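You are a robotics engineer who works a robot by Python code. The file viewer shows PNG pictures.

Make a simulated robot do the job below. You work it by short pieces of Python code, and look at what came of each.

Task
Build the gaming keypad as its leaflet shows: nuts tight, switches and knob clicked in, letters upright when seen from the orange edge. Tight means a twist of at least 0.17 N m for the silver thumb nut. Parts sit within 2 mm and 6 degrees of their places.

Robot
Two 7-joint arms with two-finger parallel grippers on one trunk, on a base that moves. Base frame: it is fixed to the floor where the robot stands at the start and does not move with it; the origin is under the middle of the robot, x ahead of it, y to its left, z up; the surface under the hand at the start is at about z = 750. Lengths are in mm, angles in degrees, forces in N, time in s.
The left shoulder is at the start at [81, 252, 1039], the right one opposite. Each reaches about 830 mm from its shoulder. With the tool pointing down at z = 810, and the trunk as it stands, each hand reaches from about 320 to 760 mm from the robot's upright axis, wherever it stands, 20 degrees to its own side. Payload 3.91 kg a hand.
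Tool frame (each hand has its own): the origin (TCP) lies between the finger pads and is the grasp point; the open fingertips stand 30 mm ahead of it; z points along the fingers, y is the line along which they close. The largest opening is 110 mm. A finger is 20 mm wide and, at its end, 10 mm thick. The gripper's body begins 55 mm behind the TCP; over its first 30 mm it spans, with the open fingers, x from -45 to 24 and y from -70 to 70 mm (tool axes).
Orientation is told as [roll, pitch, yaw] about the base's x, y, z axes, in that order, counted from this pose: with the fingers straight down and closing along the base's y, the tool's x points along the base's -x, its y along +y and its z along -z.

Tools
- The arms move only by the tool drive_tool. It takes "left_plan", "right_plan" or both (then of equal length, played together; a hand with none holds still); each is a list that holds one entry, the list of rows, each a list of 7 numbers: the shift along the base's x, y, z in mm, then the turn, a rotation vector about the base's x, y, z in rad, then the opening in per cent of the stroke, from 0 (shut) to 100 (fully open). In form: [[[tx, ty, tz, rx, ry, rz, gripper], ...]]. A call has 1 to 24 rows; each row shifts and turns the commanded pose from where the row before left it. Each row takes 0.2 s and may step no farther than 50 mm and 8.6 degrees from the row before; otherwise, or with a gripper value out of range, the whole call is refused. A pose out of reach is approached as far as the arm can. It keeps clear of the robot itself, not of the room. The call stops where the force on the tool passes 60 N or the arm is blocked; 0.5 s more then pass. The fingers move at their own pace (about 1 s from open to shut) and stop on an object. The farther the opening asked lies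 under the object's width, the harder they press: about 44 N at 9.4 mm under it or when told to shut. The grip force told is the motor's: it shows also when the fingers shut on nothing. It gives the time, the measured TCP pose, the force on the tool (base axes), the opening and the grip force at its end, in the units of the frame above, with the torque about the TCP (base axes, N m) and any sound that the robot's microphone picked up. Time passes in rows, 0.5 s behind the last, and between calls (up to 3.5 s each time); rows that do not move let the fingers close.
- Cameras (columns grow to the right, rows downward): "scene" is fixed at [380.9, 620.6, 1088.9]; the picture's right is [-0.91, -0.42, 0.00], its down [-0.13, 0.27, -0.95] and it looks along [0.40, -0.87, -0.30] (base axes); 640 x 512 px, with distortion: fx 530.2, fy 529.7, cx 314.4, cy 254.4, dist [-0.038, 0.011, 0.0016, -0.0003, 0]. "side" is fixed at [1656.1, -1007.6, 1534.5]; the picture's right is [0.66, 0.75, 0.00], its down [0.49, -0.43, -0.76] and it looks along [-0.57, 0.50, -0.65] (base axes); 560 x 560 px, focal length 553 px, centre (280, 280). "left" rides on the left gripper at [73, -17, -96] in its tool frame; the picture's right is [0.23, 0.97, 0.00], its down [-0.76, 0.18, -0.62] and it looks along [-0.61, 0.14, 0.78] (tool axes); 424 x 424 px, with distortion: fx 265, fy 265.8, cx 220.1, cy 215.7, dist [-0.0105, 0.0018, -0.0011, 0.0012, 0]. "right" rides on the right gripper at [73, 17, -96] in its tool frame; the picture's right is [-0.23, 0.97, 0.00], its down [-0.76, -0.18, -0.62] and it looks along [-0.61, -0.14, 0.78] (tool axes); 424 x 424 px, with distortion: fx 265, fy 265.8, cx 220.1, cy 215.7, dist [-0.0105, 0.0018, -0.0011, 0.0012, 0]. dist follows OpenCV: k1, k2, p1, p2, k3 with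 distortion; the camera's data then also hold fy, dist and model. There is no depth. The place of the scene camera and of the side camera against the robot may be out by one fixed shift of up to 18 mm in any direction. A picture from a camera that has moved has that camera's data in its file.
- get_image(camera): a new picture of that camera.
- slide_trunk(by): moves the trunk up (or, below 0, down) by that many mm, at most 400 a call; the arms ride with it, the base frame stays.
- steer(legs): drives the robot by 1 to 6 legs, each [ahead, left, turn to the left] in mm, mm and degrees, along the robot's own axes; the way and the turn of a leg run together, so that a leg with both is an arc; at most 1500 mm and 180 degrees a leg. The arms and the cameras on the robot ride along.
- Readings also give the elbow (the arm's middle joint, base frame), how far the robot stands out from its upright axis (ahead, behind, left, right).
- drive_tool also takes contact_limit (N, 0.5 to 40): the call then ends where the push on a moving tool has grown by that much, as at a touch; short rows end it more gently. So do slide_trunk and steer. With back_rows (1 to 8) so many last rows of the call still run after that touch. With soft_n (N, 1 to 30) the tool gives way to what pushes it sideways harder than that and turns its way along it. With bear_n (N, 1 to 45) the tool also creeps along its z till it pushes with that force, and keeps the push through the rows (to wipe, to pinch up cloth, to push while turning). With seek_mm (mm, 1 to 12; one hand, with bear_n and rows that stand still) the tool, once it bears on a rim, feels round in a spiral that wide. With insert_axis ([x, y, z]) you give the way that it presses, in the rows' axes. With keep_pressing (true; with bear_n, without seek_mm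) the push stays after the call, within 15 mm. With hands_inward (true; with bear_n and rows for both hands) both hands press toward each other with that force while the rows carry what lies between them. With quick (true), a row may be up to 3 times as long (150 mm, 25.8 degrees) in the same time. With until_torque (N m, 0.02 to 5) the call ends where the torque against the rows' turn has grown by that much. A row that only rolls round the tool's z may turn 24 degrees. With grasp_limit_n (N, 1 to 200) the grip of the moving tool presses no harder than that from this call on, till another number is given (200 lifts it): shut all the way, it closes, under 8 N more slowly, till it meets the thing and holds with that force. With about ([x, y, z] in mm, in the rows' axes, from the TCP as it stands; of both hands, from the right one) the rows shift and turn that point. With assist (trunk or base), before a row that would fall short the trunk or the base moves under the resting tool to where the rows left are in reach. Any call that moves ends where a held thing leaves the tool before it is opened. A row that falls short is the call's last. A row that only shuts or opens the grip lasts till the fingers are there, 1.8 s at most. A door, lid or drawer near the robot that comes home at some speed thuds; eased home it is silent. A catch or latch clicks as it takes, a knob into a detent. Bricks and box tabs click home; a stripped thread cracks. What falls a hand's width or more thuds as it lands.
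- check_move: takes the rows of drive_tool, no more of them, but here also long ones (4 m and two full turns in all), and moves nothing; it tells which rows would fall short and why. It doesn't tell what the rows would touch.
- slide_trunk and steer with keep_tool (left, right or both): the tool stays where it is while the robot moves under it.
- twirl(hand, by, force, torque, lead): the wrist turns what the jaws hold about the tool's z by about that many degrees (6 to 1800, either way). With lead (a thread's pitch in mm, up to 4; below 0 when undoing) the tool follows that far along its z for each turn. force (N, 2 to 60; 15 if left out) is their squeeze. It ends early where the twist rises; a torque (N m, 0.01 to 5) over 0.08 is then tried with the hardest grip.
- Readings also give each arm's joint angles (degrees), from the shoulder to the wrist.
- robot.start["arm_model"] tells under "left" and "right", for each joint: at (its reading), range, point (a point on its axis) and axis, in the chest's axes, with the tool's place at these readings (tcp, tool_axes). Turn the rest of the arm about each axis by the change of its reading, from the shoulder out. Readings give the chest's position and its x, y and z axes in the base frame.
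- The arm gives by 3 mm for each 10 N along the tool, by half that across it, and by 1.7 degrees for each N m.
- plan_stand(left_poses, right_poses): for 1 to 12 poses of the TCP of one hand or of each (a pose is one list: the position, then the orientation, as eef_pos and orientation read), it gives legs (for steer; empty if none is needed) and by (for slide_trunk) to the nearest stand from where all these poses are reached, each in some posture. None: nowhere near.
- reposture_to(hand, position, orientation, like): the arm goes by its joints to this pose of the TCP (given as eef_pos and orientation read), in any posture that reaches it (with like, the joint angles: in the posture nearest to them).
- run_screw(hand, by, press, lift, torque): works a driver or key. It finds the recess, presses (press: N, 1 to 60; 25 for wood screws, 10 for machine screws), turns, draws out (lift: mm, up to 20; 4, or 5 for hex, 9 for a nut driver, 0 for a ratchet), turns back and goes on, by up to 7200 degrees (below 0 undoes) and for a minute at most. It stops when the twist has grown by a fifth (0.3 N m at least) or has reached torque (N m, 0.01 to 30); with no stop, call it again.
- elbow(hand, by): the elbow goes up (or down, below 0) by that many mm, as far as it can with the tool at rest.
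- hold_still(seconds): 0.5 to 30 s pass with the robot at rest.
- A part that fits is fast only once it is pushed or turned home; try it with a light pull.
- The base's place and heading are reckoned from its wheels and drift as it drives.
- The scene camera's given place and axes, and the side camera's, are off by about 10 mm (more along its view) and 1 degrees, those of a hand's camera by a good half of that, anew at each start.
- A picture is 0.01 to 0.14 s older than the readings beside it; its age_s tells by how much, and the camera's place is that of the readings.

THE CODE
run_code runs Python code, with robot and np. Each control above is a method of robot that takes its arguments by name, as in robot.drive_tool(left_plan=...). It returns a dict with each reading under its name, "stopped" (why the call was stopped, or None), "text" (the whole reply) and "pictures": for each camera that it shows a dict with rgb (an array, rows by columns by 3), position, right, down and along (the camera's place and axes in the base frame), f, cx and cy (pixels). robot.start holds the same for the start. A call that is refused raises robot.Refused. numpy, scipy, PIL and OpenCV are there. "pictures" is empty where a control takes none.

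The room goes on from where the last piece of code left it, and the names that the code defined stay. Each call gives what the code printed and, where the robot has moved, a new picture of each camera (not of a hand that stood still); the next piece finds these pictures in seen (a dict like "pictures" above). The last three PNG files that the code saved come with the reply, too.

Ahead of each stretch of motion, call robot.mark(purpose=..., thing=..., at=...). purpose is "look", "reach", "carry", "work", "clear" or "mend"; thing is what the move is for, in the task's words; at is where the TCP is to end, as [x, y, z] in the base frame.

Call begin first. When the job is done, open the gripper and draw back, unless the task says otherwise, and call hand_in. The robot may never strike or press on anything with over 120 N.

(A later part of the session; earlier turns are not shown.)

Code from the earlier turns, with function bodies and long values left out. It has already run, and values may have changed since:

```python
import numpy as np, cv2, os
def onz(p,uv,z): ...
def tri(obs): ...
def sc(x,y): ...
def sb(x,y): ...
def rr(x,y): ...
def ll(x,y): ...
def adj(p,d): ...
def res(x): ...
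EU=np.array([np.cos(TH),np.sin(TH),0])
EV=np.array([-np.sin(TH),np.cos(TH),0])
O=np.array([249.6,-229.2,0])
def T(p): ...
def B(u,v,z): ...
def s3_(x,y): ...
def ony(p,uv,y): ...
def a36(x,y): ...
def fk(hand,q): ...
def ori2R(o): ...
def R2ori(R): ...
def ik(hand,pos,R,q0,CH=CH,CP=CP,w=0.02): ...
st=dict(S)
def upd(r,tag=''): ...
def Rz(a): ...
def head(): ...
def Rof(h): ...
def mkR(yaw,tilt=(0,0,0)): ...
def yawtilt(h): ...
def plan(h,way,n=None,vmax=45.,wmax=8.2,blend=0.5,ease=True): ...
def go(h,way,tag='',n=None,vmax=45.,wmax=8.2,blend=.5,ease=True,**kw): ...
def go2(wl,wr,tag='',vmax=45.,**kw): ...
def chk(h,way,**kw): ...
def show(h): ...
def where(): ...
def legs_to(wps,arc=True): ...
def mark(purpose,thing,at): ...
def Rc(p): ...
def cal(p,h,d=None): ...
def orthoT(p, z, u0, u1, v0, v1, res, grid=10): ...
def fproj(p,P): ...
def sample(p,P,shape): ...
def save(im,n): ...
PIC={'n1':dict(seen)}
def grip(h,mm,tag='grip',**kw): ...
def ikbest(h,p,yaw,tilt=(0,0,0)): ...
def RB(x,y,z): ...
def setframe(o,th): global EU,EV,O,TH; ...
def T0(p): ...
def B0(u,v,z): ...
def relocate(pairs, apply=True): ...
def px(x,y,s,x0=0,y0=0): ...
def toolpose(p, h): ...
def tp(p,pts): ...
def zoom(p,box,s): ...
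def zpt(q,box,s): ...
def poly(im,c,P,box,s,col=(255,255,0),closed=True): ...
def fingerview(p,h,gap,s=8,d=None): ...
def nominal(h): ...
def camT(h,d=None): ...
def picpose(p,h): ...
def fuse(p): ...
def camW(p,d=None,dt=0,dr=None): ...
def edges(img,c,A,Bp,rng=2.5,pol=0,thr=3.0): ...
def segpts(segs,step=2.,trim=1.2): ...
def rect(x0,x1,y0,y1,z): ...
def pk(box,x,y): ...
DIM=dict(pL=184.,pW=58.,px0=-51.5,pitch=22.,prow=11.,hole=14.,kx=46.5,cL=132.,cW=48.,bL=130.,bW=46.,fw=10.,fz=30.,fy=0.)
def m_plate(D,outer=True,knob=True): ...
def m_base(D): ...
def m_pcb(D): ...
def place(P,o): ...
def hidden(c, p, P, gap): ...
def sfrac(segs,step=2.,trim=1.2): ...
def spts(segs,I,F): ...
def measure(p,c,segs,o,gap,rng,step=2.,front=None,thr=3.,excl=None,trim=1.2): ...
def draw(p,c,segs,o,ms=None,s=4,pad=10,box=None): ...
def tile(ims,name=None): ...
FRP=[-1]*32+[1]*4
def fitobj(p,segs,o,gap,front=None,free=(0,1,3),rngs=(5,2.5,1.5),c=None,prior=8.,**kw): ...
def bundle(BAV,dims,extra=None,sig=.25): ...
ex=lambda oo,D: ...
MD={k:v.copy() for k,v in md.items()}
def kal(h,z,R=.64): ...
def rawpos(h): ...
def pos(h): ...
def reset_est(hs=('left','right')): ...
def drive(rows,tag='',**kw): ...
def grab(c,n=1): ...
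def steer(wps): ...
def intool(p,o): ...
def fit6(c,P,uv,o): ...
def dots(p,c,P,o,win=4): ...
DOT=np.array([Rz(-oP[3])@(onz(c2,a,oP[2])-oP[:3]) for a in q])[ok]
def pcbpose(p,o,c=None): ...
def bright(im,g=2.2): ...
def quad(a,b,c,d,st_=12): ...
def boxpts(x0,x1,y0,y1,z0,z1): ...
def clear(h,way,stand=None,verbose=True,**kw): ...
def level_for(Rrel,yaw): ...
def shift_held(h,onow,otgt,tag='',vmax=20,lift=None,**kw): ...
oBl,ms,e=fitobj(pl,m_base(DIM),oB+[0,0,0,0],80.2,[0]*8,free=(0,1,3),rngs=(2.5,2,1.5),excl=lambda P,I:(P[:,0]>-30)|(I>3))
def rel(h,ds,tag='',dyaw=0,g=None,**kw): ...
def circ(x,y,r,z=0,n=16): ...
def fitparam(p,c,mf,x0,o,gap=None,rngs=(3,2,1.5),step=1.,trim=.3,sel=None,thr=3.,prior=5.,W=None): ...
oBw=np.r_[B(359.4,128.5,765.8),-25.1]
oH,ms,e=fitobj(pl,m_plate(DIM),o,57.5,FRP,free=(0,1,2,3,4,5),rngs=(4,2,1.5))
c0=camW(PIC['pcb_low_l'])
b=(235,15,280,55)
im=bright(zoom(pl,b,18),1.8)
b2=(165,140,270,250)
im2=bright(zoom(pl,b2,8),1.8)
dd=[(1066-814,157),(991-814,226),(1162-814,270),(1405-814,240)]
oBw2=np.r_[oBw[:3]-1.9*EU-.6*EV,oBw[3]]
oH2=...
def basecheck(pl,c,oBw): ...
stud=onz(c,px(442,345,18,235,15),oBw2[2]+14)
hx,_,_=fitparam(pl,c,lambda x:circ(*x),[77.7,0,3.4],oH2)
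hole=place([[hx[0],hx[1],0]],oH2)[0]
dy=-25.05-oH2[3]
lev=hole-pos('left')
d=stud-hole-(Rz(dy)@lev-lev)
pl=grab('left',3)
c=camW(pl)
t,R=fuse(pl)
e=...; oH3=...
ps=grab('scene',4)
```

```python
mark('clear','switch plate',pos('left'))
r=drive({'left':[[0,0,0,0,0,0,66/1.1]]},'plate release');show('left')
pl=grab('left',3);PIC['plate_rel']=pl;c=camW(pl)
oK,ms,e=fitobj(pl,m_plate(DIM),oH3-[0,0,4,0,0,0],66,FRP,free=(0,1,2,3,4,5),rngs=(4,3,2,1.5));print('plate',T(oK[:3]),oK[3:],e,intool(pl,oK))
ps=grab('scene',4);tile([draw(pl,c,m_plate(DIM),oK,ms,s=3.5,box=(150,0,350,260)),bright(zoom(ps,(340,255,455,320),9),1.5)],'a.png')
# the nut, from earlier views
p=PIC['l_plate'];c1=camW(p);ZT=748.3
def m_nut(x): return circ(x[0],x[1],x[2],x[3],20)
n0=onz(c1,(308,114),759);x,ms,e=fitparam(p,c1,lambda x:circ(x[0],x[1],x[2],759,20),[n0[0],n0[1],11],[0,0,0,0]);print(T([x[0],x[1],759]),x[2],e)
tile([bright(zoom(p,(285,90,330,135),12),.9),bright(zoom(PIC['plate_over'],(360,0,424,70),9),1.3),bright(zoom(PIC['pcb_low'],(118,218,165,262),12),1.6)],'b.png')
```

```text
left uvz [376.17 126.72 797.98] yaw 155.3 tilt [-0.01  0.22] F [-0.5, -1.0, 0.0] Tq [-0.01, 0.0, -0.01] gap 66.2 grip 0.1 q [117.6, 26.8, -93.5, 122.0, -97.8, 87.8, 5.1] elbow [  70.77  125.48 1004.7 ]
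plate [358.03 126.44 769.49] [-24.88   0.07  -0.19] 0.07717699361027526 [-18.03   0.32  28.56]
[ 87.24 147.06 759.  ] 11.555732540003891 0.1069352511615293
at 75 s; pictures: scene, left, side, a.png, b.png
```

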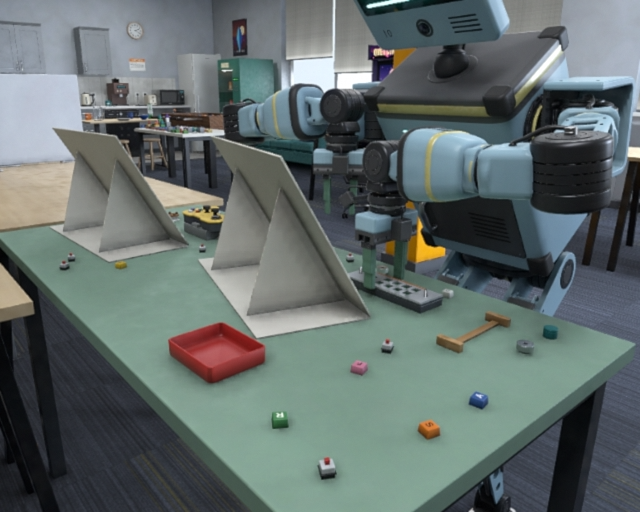

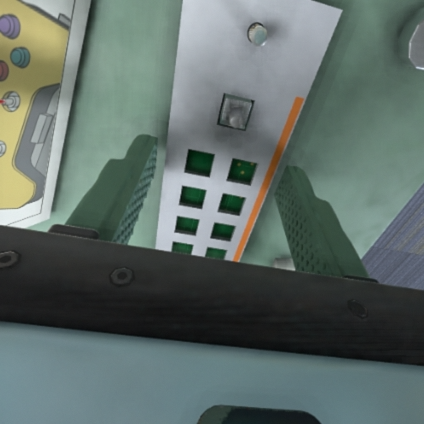

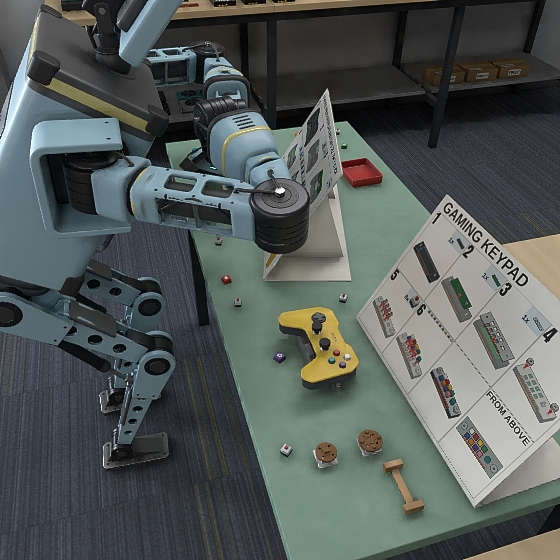

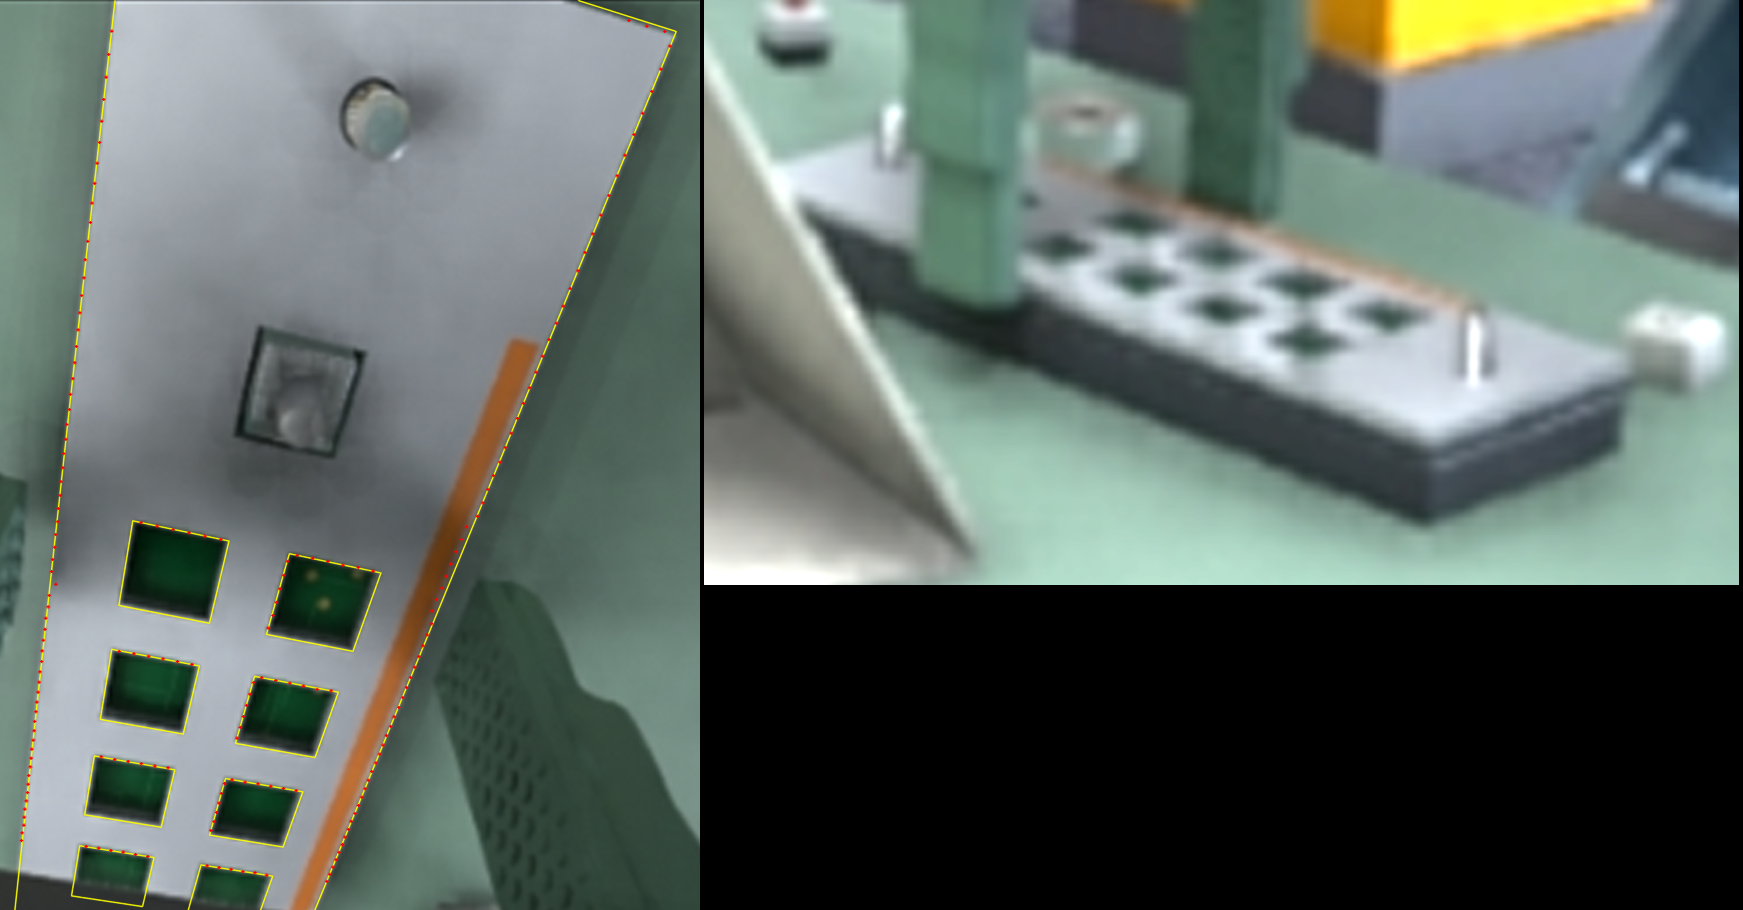

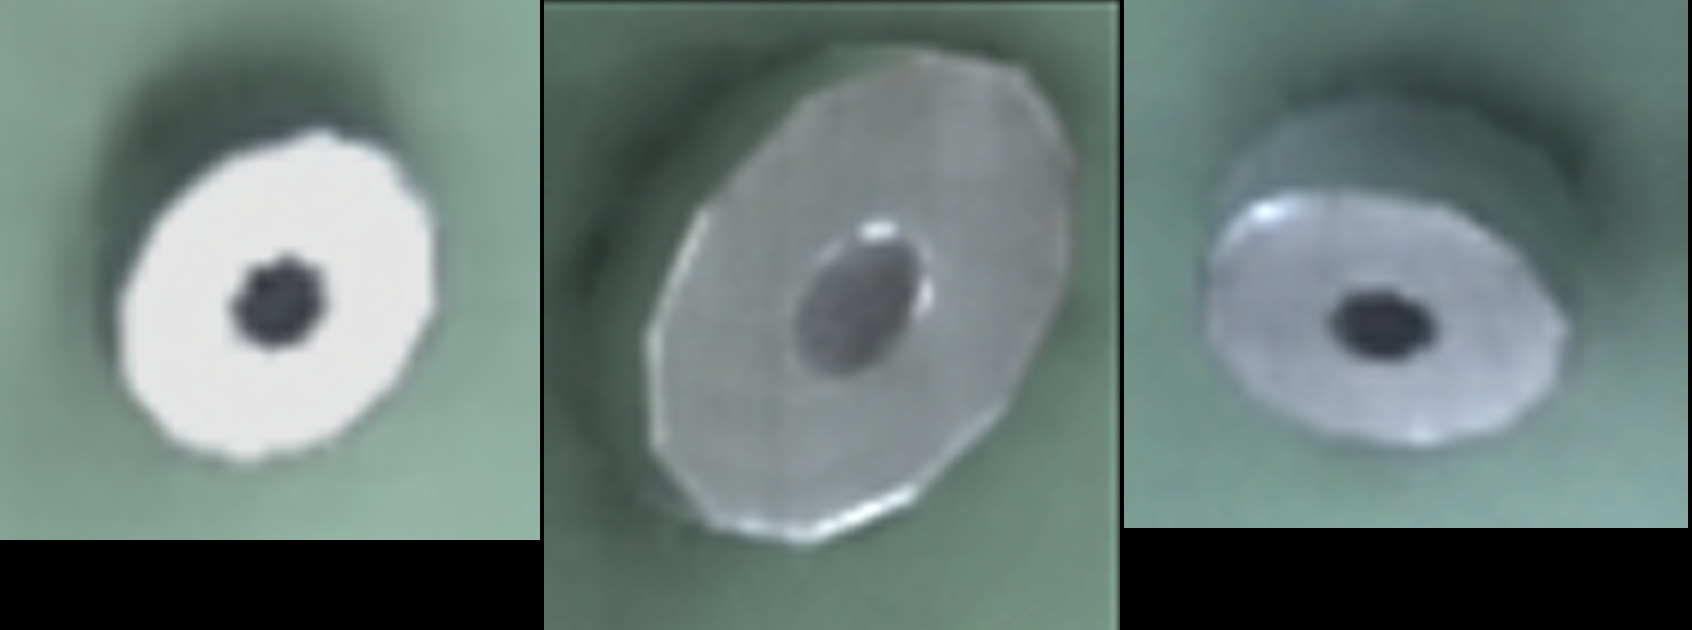

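```python
for h in MD: MD[h][2]-=1.7
DIM['fz']=25.6;ZT=749.;oK=np.r_[oK[:2],771.,oK[3]]
def hidden(c,p,P,gap):
    h=p['hand'];ct=camT(h);m=np.zeros((424,424),np.uint8)
    for sg in(-1,1):
        for z0,z1,th in((26.3,0,10.8),(-1,-50,19)):
            V=[(x,sg*(gap/2+y),z) for x in(-10.8,10.8) for y in(-.6,th) for z in(z0,z1)]
            cv2.fillConvexPoly(m,cv2.convexHull(fproj(ct,V).round().astype(np.int32)),1)
    a,b=((222,280) if h=='left' else (303,240))
    cv2.fillConvexPoly(m,np.array([[0,a],[423,b],[423,423],[0,423]]),1);m=cv2.dilate(m,np.ones((3,3),np.uint8))
    q=fproj(c,P).round().astype(int);ins=(q>=0).all(1)&(q<424).all(1);q=np.clip(q,0,423)
    return (m[q[:,1],q[:,0]]>0)|~ins
N1=B(87,146.5,759);mark('reach','silver thumb nut',N1+[0,0,22])
r=go('left',[dict(d=[0,0,55],r=35),dict(p=N1+[0,0,62],yaw=head()+80,tilt=(0,0,0),g=36)],'to nut1');show('left')
p=grab('left',3);PIC['nut1_pre']=p;c=camW(p)
q=fproj(c,N1)[0].round().astype(int);b=(q[0]-30,q[1]-30,q[0]+30,q[1]+30);print(b);save(zoom(p,b,14),'a.png')
```

```text
left uvz [ 85.33 146.   820.47] yaw 145.2 tilt [-0.17 -0.25] F [-0.3, -0.4, -0.4] Tq [0.0, 0.02, 0.02] gap 36.4 grip 0.1 q [115.7, 76.9, -87.2, 125.6, -94.2, 87.0, -51.6] elbow [-123.33  -79.94 1027.5 ]
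(np.int64(188), np.int64(108), np.int64(248), np.int64(168))
at 78 s; pictures: scene, left, side, a.png
```

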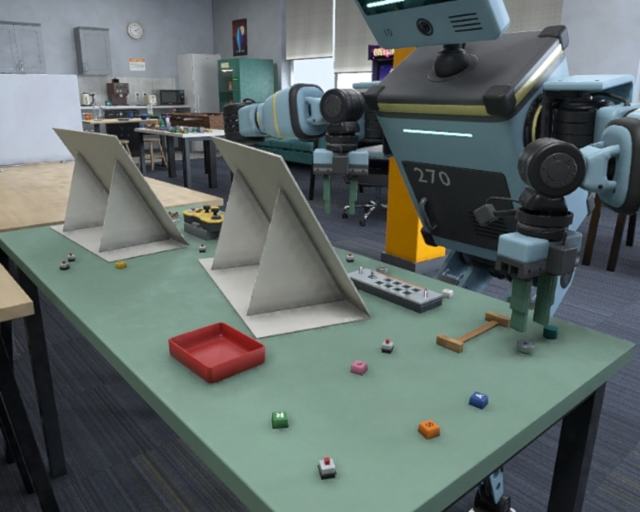

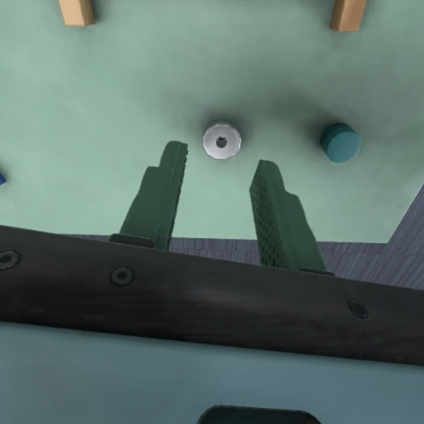

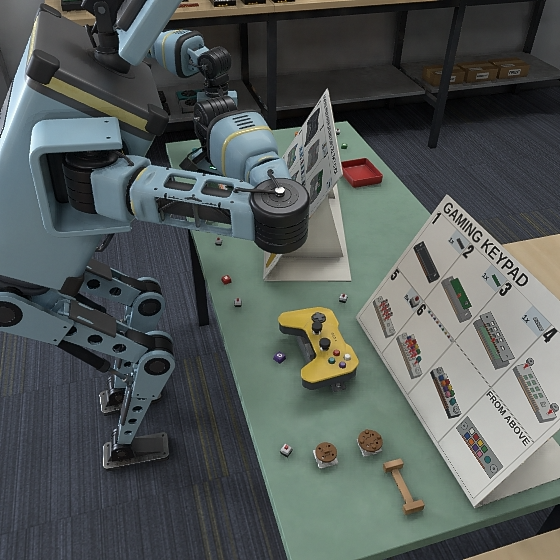

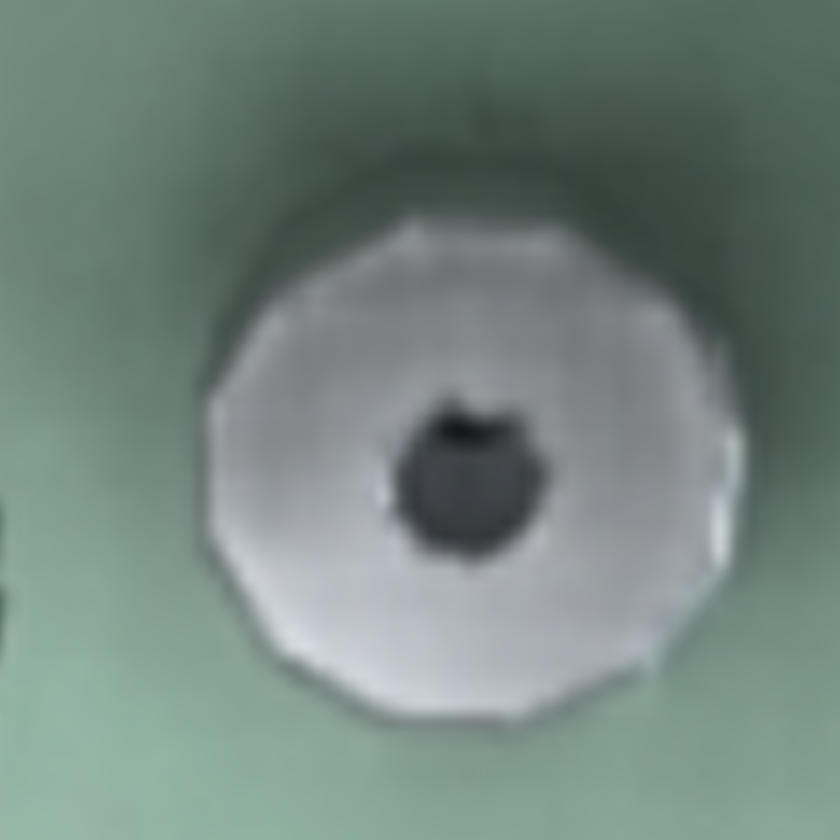

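```python
def gon(x,y,rf,ph,z,n=12):
    a=np.radians(ph)+(np.arange(n+1)-.5)*2*np.pi/n;r=rf/np.cos(np.pi/n);P=np.c_[x+r*np.cos(a),y+r*np.sin(a),np.full(n+1,z)];return [(tuple(P[i]),tuple(P[i+1])) for i in range(n)]
def fitnut(p,z,guess_px=None,guess=None,gap=None,rf=11.2):
    c=camW(p);g=onz(c,guess_px,z) if guess_px is not None else guess;best=None
    for ph in(0,10,20):
        x,ms,e=fitparam(p,c,lambda x:gon(x[0],x[1],x[2],x[3],z),[g[0],g[1],rf,ph],[0,0,0,0],gap=gap,rngs=(3,2,1.5,1.2),step=.8,trim=.8,prior=20)
        if best is None or e<best[2]:best=(x,ms,e)
    return best
x,ms,e=fitnut(p,758.5,px(471,472,14,188,108));print(T([x[0],x[1],758.5]),x[2:],e)
obsn=[(camW(p),fproj(camW(p),[x[0],x[1],758.5])[0])]
x2,ms2,e2=fitnut(PIC['l_plate'],758.5,(308,114));print(T([x2[0],x2[1],758.5]),x2[2:],e2)
im=draw(p,c,gon(*x,758.5),[0,0,0,0],ms,s=14,box=b)
for hh,col in((8,(255,0,0)),(10,(0,255,255))):
    for a_,b_ in gon(*x,758.5-hh): poly(im,c,[a_,b_],b,14,col,False)
p3=PIC['pcb_low'];x3,ms3,e3=fitnut(p3,758.5,px(1385-1124,322,12,118,218));print(T([x3[0],x3[1],758.5]),x3[2:],e3);b3=(112,212,168,268);c3=camW(p3)
im3=bright(zoom(p3,b3,15),1.7)
for hh,col in((0,(255,255,0)),(8,(255,0,0)),(10,(0,255,255))):
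    for a_,b_ in gon(*x3,758.5-hh): poly(im3,c3,[a_,b_],b3,15,col,False)
tile([im,im3],'a.png')
```

```text
[ 84.66 144.77 758.5 ] [11.53  5.23] 0.16474783815287009
[ 86.37 147.59 758.5 ] [11.45  4.96] 0.07426826925081406
[458.68  46.31 758.5 ] [12.    7.68] 0.125825898330824
at 78 s; pictures: a.png
```

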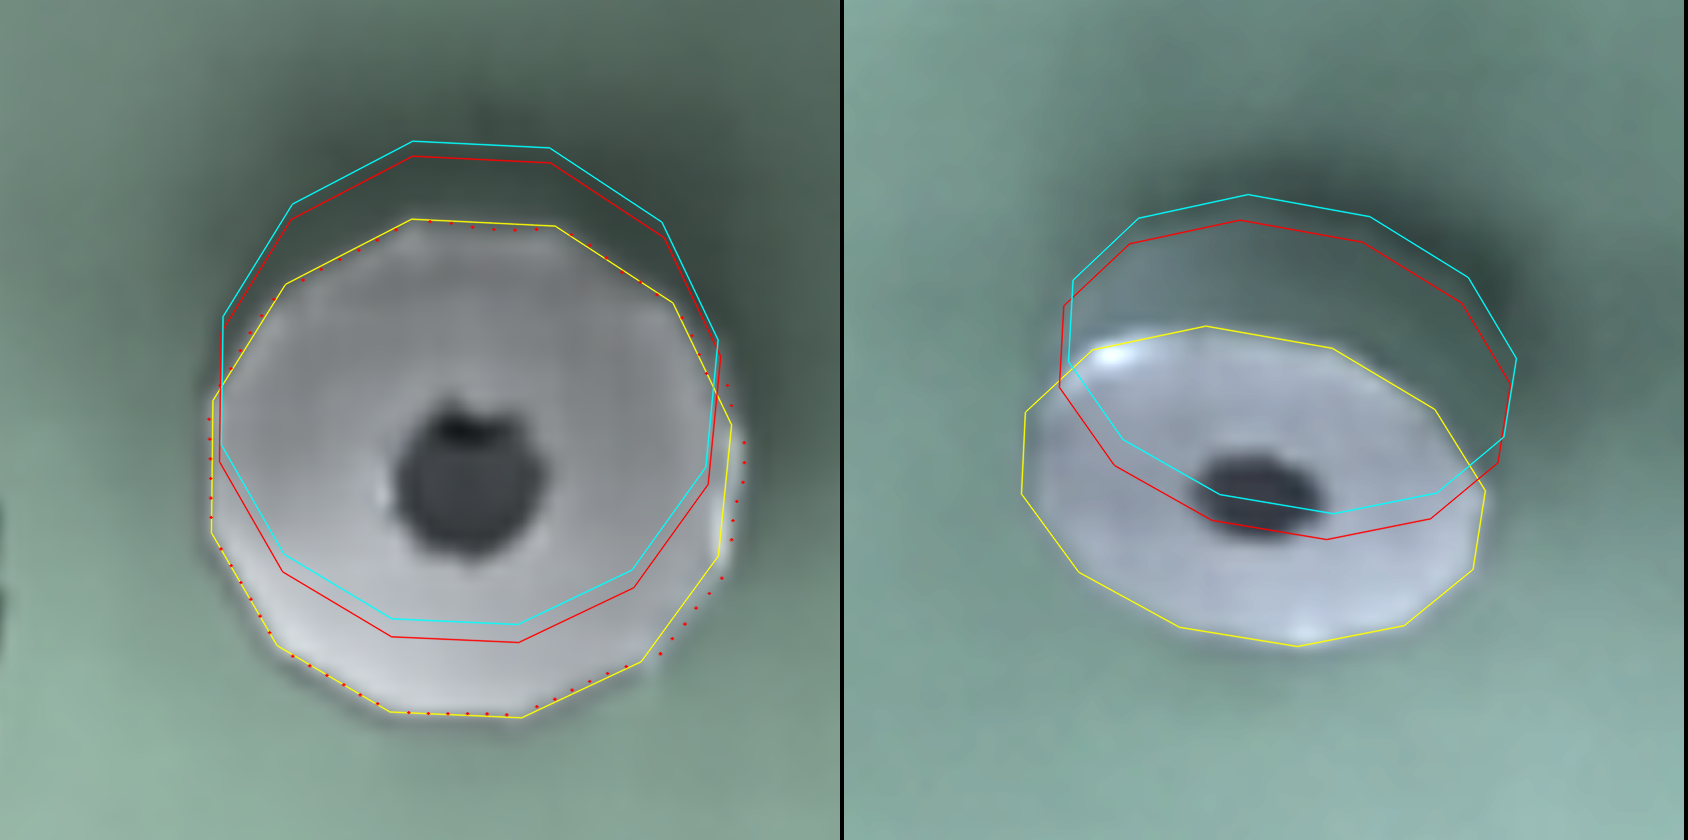

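```python
MD['left'][0]+=2.0;MD['right'][0]+=1.7
def hidden(c,p,P,gap):
    h=p['hand'];ct=camT(h);m=np.zeros((424,424),np.uint8)
    for sg in(-1,1):
        for z0,z1,th in((26.3,0,10.8),(-1,-50,19)):
            V=[(x+1.9,sg*(gap/2+y),z) for x in(-10.8,10.8) for y in(-.6,th) for z in(z0,z1)]
            cv2.fillConvexPoly(m,cv2.convexHull(fproj(ct,V).round().astype(np.int32)),1)
    a,b=((222,280) if h=='left' else (303,240))
    cv2.fillConvexPoly(m,np.array([[0,a],[423,b],[423,423],[0,423]]),1);m=cv2.dilate(m,np.ones((3,3),np.uint8))
    q=fproj(c,P).round().astype(int);ins=(q>=0).all(1)&(q<424).all(1);q=np.clip(q,0,423)
    return (m[q[:,1],q[:,0]]>0)|~ins
x,ms,e=fitnut(p,759,px(471,472,14,188,108));print(T([x[0],x[1],759]),x[2:],e)
tg=np.array([x[0],x[1],781.]);mark('reach','silver thumb nut',tg)
r=go('left',[dict(p=tg+[0,0,16],yaw=x[3]+150,tilt=(0,0,0),g=33,r=10),dict(p=tg)],'nut1 down',vmax=16);show('left')
p=grab('left',3);PIC['nut1_at']=p;c=camW(p)
x1,ms,e=fitnut(p,759,guess=[x[0],x[1]],gap=33);print(T([x1[0],x1[1],759]),x1[2:],e,intool(p,[x1[0],x1[1],759]))
b=(185,140,265,215);im=bright(zoom(p,b,11),1.3)
for hh,col in((0,(255,255,0)),(10,(0,255,255))):
    for a_,b_ in gon(*x1,759-hh): poly(im,c,[a_,b_],b,11,col,False)
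save(im,'a.png')
```

```text
[ 86.84 144.43 759.  ] [11.49  5.26] 0.16597183260161344
left uvz [ 86.3  144.56 780.71] yaw 155.1 tilt [-0.01  0.45] F [-0.3, -0.2, -0.5] Tq [0.0, -0.01, 0.02] gap 33.4 grip 0.1 q [114.9, 75.8, -93.6, 124.8, -98.7, 81.8, -40.6] elbow [-125.67  -72.88 1019.1 ]
[ 85.78 144.37 759.  ] [12.05  4.27] 0.14615853651786975 [-0.79  0.45 21.64]
at 79 s; pictures: scene, left, side, a.png
```

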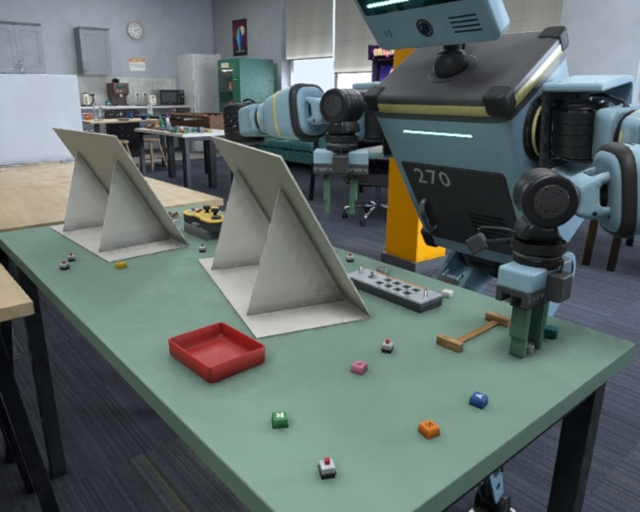

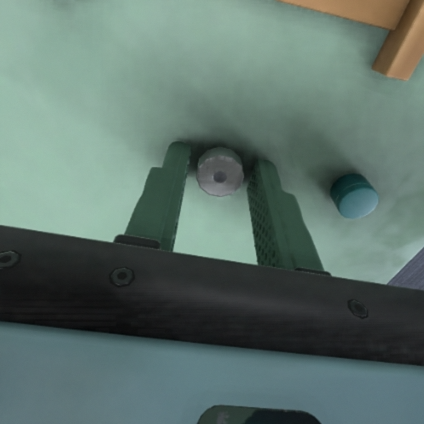

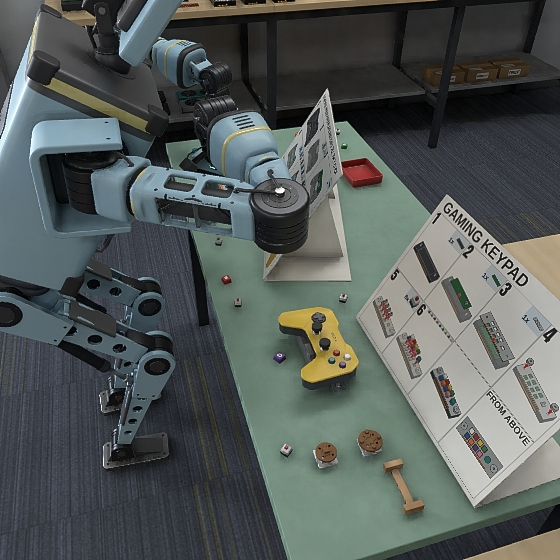

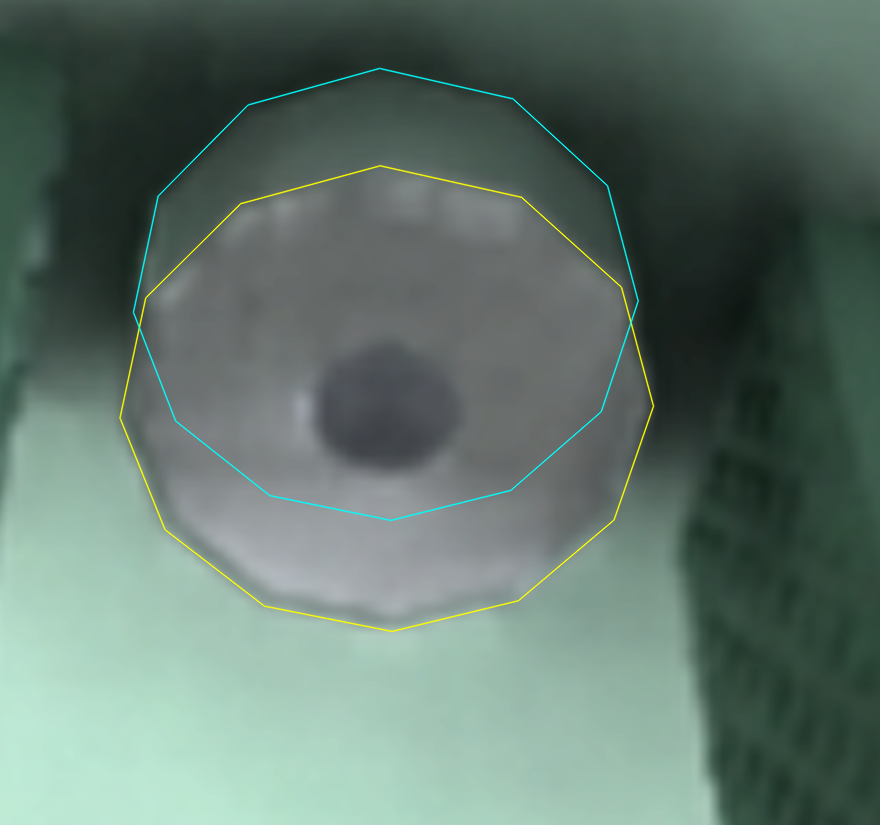

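```python
d=Rof('left')@np.array([-.8,.3,0]);d[2]=0
r=drive({'left':[[*map(float,d),0,0,0,26/1.1],[0,0,0,0,0,0,0]]},'nut1 grip');show('left')
r=grip('left',0) if st['left_grip_force']<30 else r
p=grab('left',3);PIC['nut1_grip']=p
oK=np.r_[B(360,127,771),-24.95]
sL=place([[-78,0,11]],oK)[0];mark('carry','silver thumb nut',sL+[0,0,32])
r=go('left',[dict(d=[0,0,50],r=35),dict(p=sL+[0,0,32+24],yaw=oK[3]+180,tilt=(0,0,0))],'nut1 carry',vmax=38);show('left')
p=grab('left',3);PIC['nut1_over']=p;c=camW(p)
FRK=[-1]*32+[0,1,1,1]
oK2,ms,e=fitobj(p,m_plate(DIM),oK,24,FRP,free=(0,1,2,3),rngs=(5,3,2,1.5));print('plate',T(oK2[:3]),oK2[3],e,np.bincount(ms[0]))
im=draw(p,c,m_plate(DIM),oK2,ms,s=5,box=(150,0,310,220))
tile([im,bright(zoom(p,(185,100,265,215),9),1.3)],'a.png')
```

```text
left uvz [ 86.09 144.57 780.91] yaw 155.1 tilt [-0.01  0.45] F [0.0, 0.3, -0.3] Tq [0.01, -0.02, -0.02] gap 21.4 grip 44.4 q [115.0, 76.0, -93.5, 124.9, -98.6, 81.9, -40.7] elbow [-126.24  -72.36 1017.8 ]
left uvz [281.74 126.82 839.08] yaw 155.2 tilt [ 0.01 -0.45] F [0.3, 0.4, -0.3] Tq [-0.01, 0.01, -0.02] gap 21.4 grip 43.6 q [120.6, 45.1, -88.8, 131.0, -92.4, 90.3, -4.4] elbow [ -22.84   76.01 1027.8 ]
plate [359.42 126.7  771.83] -25.05254347079533 0.08111594241912315 [ 0  6  6  0  0  6  0  0  0  6  6  0  0  6  0  0  0  0  3  0  0  0  0  0  0  0  0  0  0  0  0  0 41  0 39 10]
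at 82 s; pictures: scene, left, side, a.png
```

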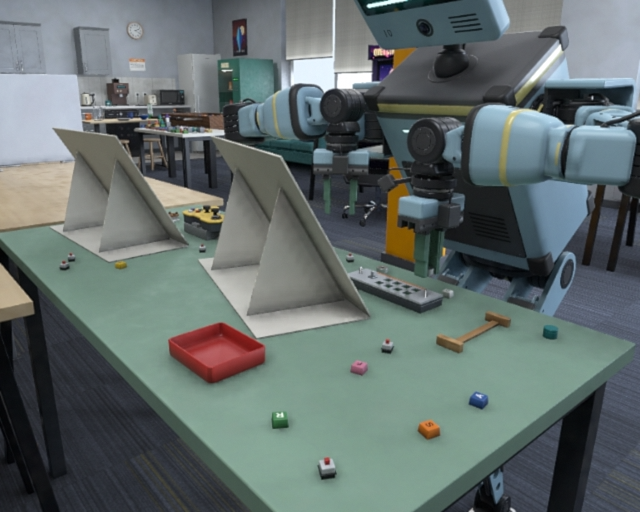

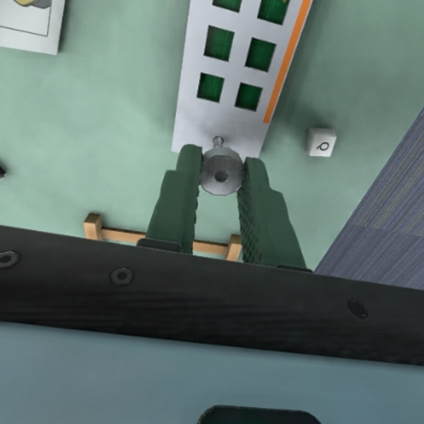

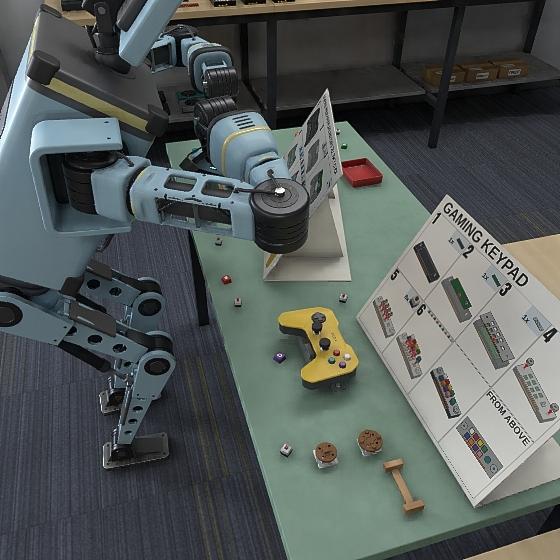

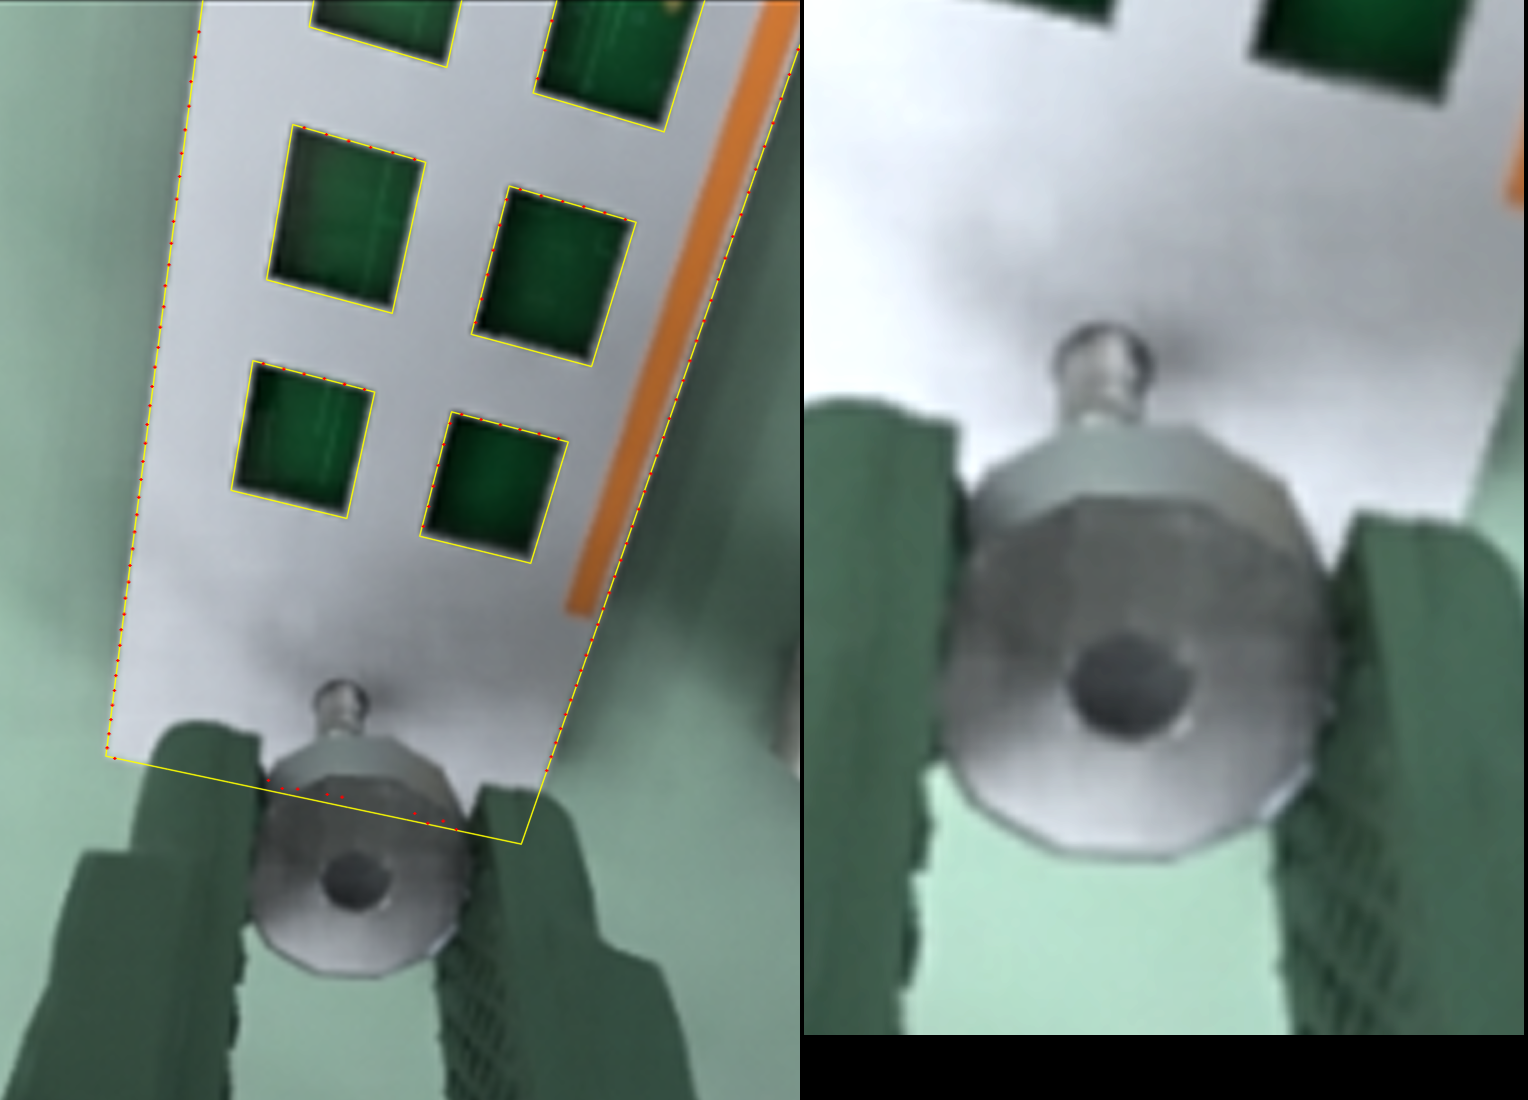

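```python
def toolcam(p): c=camT(p['hand']);c['rgb']=p['rgb'];return c
ct=toolcam(p)
for z in(21,22.3,23.5):
    g=onz(ct,px(1128-804,682,9,185,100),z)
    hx,ms,e=fitparam(p,ct,lambda x:circ(x[0],x[1],x[2],z),[g[0],g[1],3.3],[0,0,0,0],step=.5,trim=.2)
    best=None
    for ph in(0,10,20):
        x,ms2,e2=fitparam(p,ct,lambda x:gon(x[0],x[1],x[2],x[3],z),[g[0],g[1],11.8,ph],[0,0,0,0],rngs=(2,1.5,1.2),step=.8,trim=.8,prior=20,sel=lambda P,I:np.abs(P[:,1])>9)
        if best is None or e2<best[2]:best=(x,ms2,e2)
    print(z,'hole',hx,e,'gon',best[0],best[2])
sx,ms,e=fitparam(p,c,lambda x:circ(*x),[-78,0,3.4],oK2,step=.5,trim=.2,sel=lambda P,I:P[:,0]<-78.8);print('plate hole',sx,e)
b=(200,125,240,155);im=bright(zoom(p,b,22),1.1)
for r_,z,col in((3.4,0,(255,255,0)),(3,5,(255,0,0))):
    for a_,b_ in circ(-77.8,0,r_,z): poly(im,c,place([a_,b_],oK2),b,22,col,False)
save(im,'a.png');print('stud in tool',intool(p,place([[-77.8,0,11]],oK2)[0]))
```

```text
21 hole [0.2  0.74 3.39] 0.0737528422241112 gon [ 0.63  0.6  11.36 -9.14] 0.07125257225275416
22.3 hole [-0.53  0.92  3.43] 0.07864564159849582 gon [-0.66  0.91 12.01 20.19] 0.07281467123090338
23.5 hole [-1.22  1.08  3.46] 0.08058693234994443 gon [-0.77  0.96 11.6  -9.27] 0.06525193222983916
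plate hole [-77.88   0.75   2.95] 0.20303039635679027
stud in tool [-0.81 -0.65 56.85]
at 82 s; pictures: a.png
```

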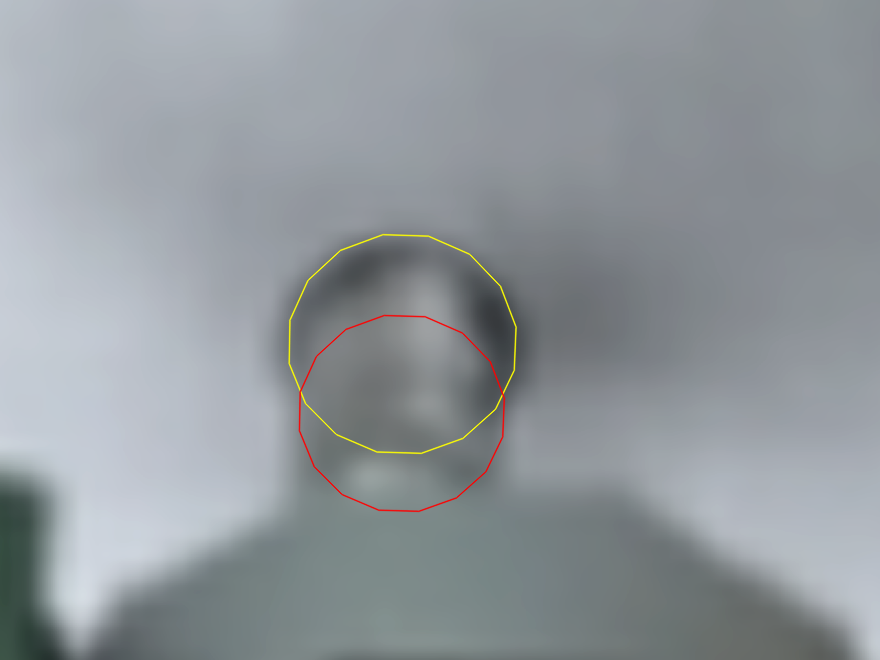

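```python
NUT=np.array([-.2,.8,31.7])
def tooldelta(h,d): return Rof(h)@np.array(d,float)
s_=intool(p,place([[-77.8,.15,11]],oK2)[0])
d=fuse(p)[1]@(s_-NUT)+[0,0,3]
r=go('left',[dict(d=d)],'nut1 lower',vmax=12)
p=grab('left',3);c=camW(p)
oK3,ms,e=fitobj(p,m_plate(DIM),oK2,21.4,FRP,free=(0,1,2,3),rngs=(3,2,1.5),excl=lambda P,I:I==35);s_=intool(p,place([[-77.8,.15,11]],oK3)[0]);print('plate',T(oK3[:3]),oK3[3],e,'stud in tool',s_)
d=fuse(p)[1]@(s_-NUT);print(d)
r=rel('left',[[d[0],d[1],-1]]+[[0,0,-1]]*4+[[0,0,-1.5]]*8,'nut1 touch',contact_limit=4);show('left')
p=grab('left',3);c=camW(p);PIC['nut1_touch']=p
oK3,ms,e=fitobj(p,m_plate(DIM),oK3,21.4,FRP,free=(0,1,2,3),rngs=(3,2,1.5),excl=lambda P,I:I==35);s_=intool(p,place([[-77.8,.15,11]],oK3)[0]);print('plate',T(oK3[:3]),oK3[3],e,'stud in tool',s_)
ps=grab('scene',3);tile([bright(zoom(p,(180,120,265,215),8),1.3),bright(zoom(ps,(395,255,455,320),12),1.5)],'a.png')
```

```text
plate [360.2  126.69 771.74] -24.965851296004516 0.10758530636319748 stud in tool [ 0.73  0.97 34.14]
[ 0.79 -0.54 -2.43]
STOPPED: stopped in row 4 (left hand): the force on the tool changed by as much as was asked; the commanded pose now lies on the row's line, as far along as the tool got
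left uvz [282.59 128.68 813.51] yaw 155.2 tilt [ 0.01 -0.45] F [0.7, 0.1, -0.3] Tq [0.01, -0.02, -0.01] gap 21.4 grip 43.7 q [117.7, 44.9, -90.6, 130.2, -96.5, 88.7, -5.1] elbow [ -23.49   71.65 1010.9 ]
plate [360.16 126.85 770.93] -25.027464177012725 0.07551041850318208 stud in tool [-0.92  1.73 32.23]
at 84 s; pictures: scene, left, side, a.png
```

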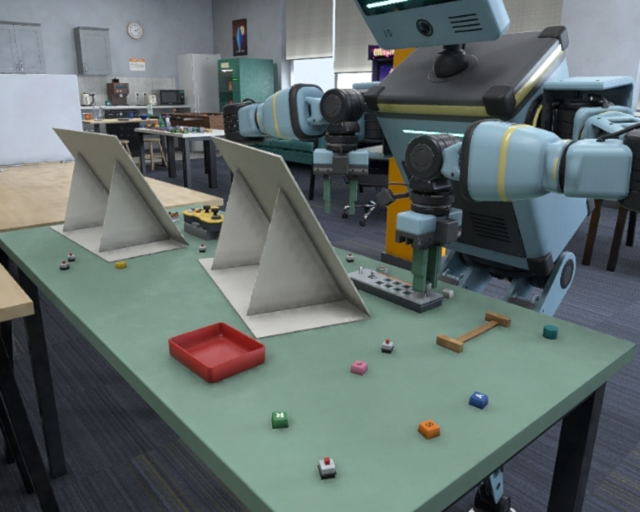

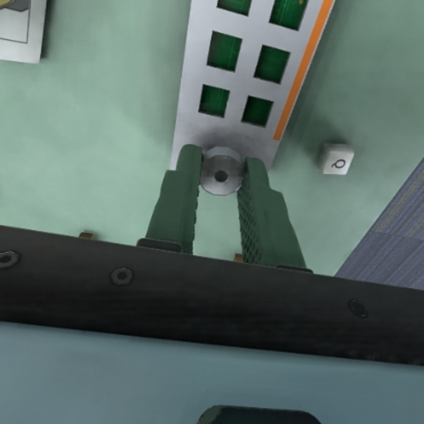

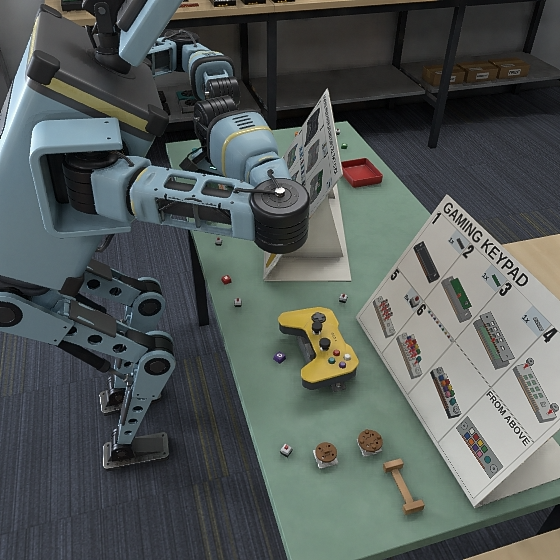

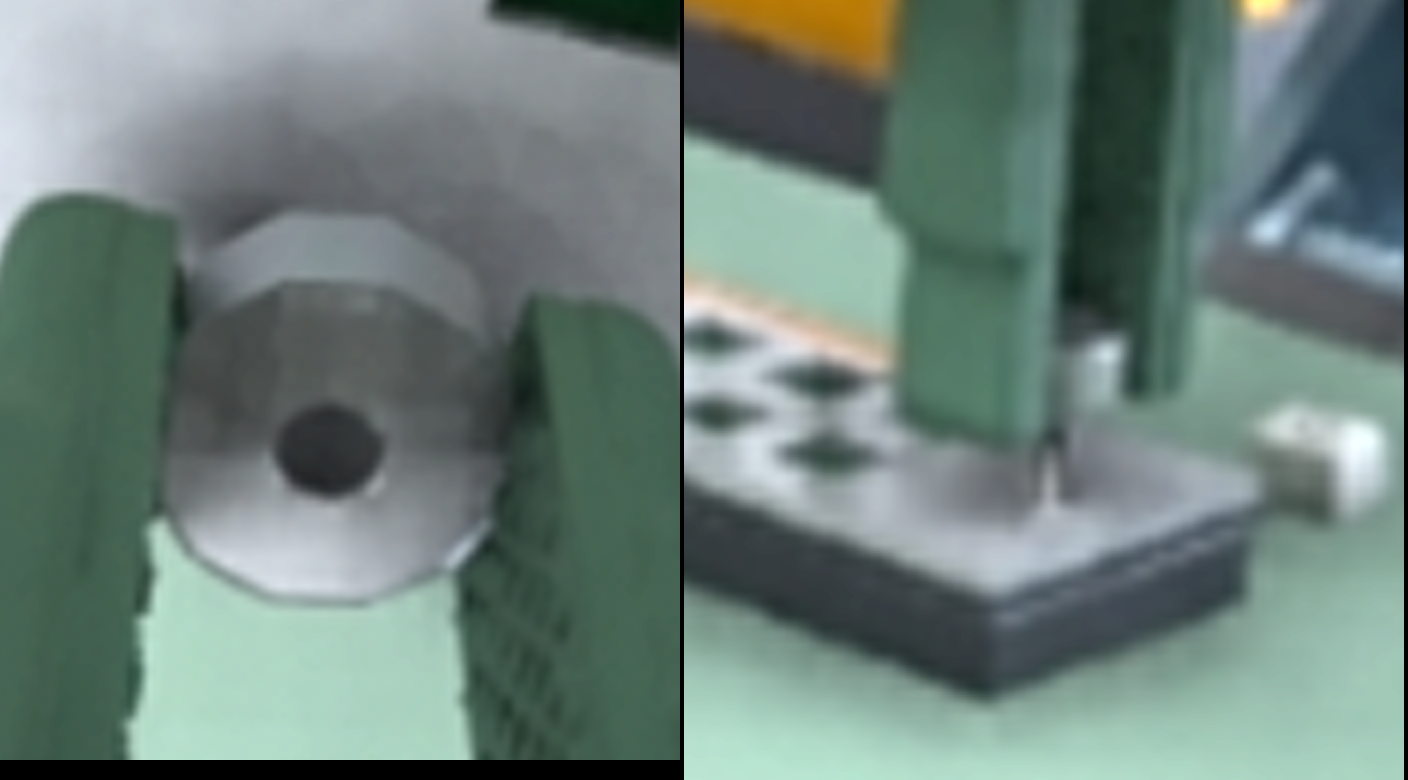

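```python
mark('work','silver thumb nut',sL+[0,0,22])
d=fuse(p)[1]@(s_-NUT);d[2]=0
r=rel('left',[d,[0,0,0],[0,0,0],[0,0,0]],'nut1 press',bear_n=6);show('left');print(r['text'][-400:])
def studcheck(h,oK,sx,gap):
    p=grab(h,3);c=camW(p)
    o,ms,e=fitobj(p,m_plate(DIM),oK,gap,FRP,free=(0,1,2,3),rngs=(4,3,2,1.5),excl=lambda P,I:np.hypot(P[:,0]-sx*1.1,P[:,1])<16)
    s=intool(p,place([[sx,0,11]],o)[0]);print('plate',T(o[:3]),round(o[3],2),round(e,2),len(ms[0]),'stud top in tool',s);return p,o,s,ms
p,oK3,s_,ms=studcheck('left',oK3,-77.8,21.4)
```

```text
left uvz [282.31 128.33 813.5 ] yaw 155.2 tilt [ 0.2  -0.53] F [0.7, 0.6, 6.5] Tq [0.02, 0.0, -0.01] gap 21.4 grip 43.9 q [117.6, 45.1, -90.6, 130.3, -96.7, 88.6, -5.0] elbow [ -25.52   73.69 1013.3 ]
85.2, 98.6, -121.5]
right_elbow: [1095.4, -505.2, 1028.3]
left joints allow a turn about the tool's z of: [160.0, -180.0]
trunk travel left (down, up): [-301.0, 213.0]
robot x, y, heading: [556.4, -661.1, 65.6]
stands out: [447.0, 316.0, 530.0, 497.0]
chest position: [579.6, -599.6, 1050.5]
chest axes: [[0.3452, 0.7586, -0.5526], [-0.9101, 0.4143, 0.0002], [0.2291, 0.5029, 0.8334]]
stops so far: 2
plate [359.63 126.32 770.75] -25.0 0.08 114 stud top in tool [-0.66  1.68 32.16]
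at 85 s; pictures: scene, side
```

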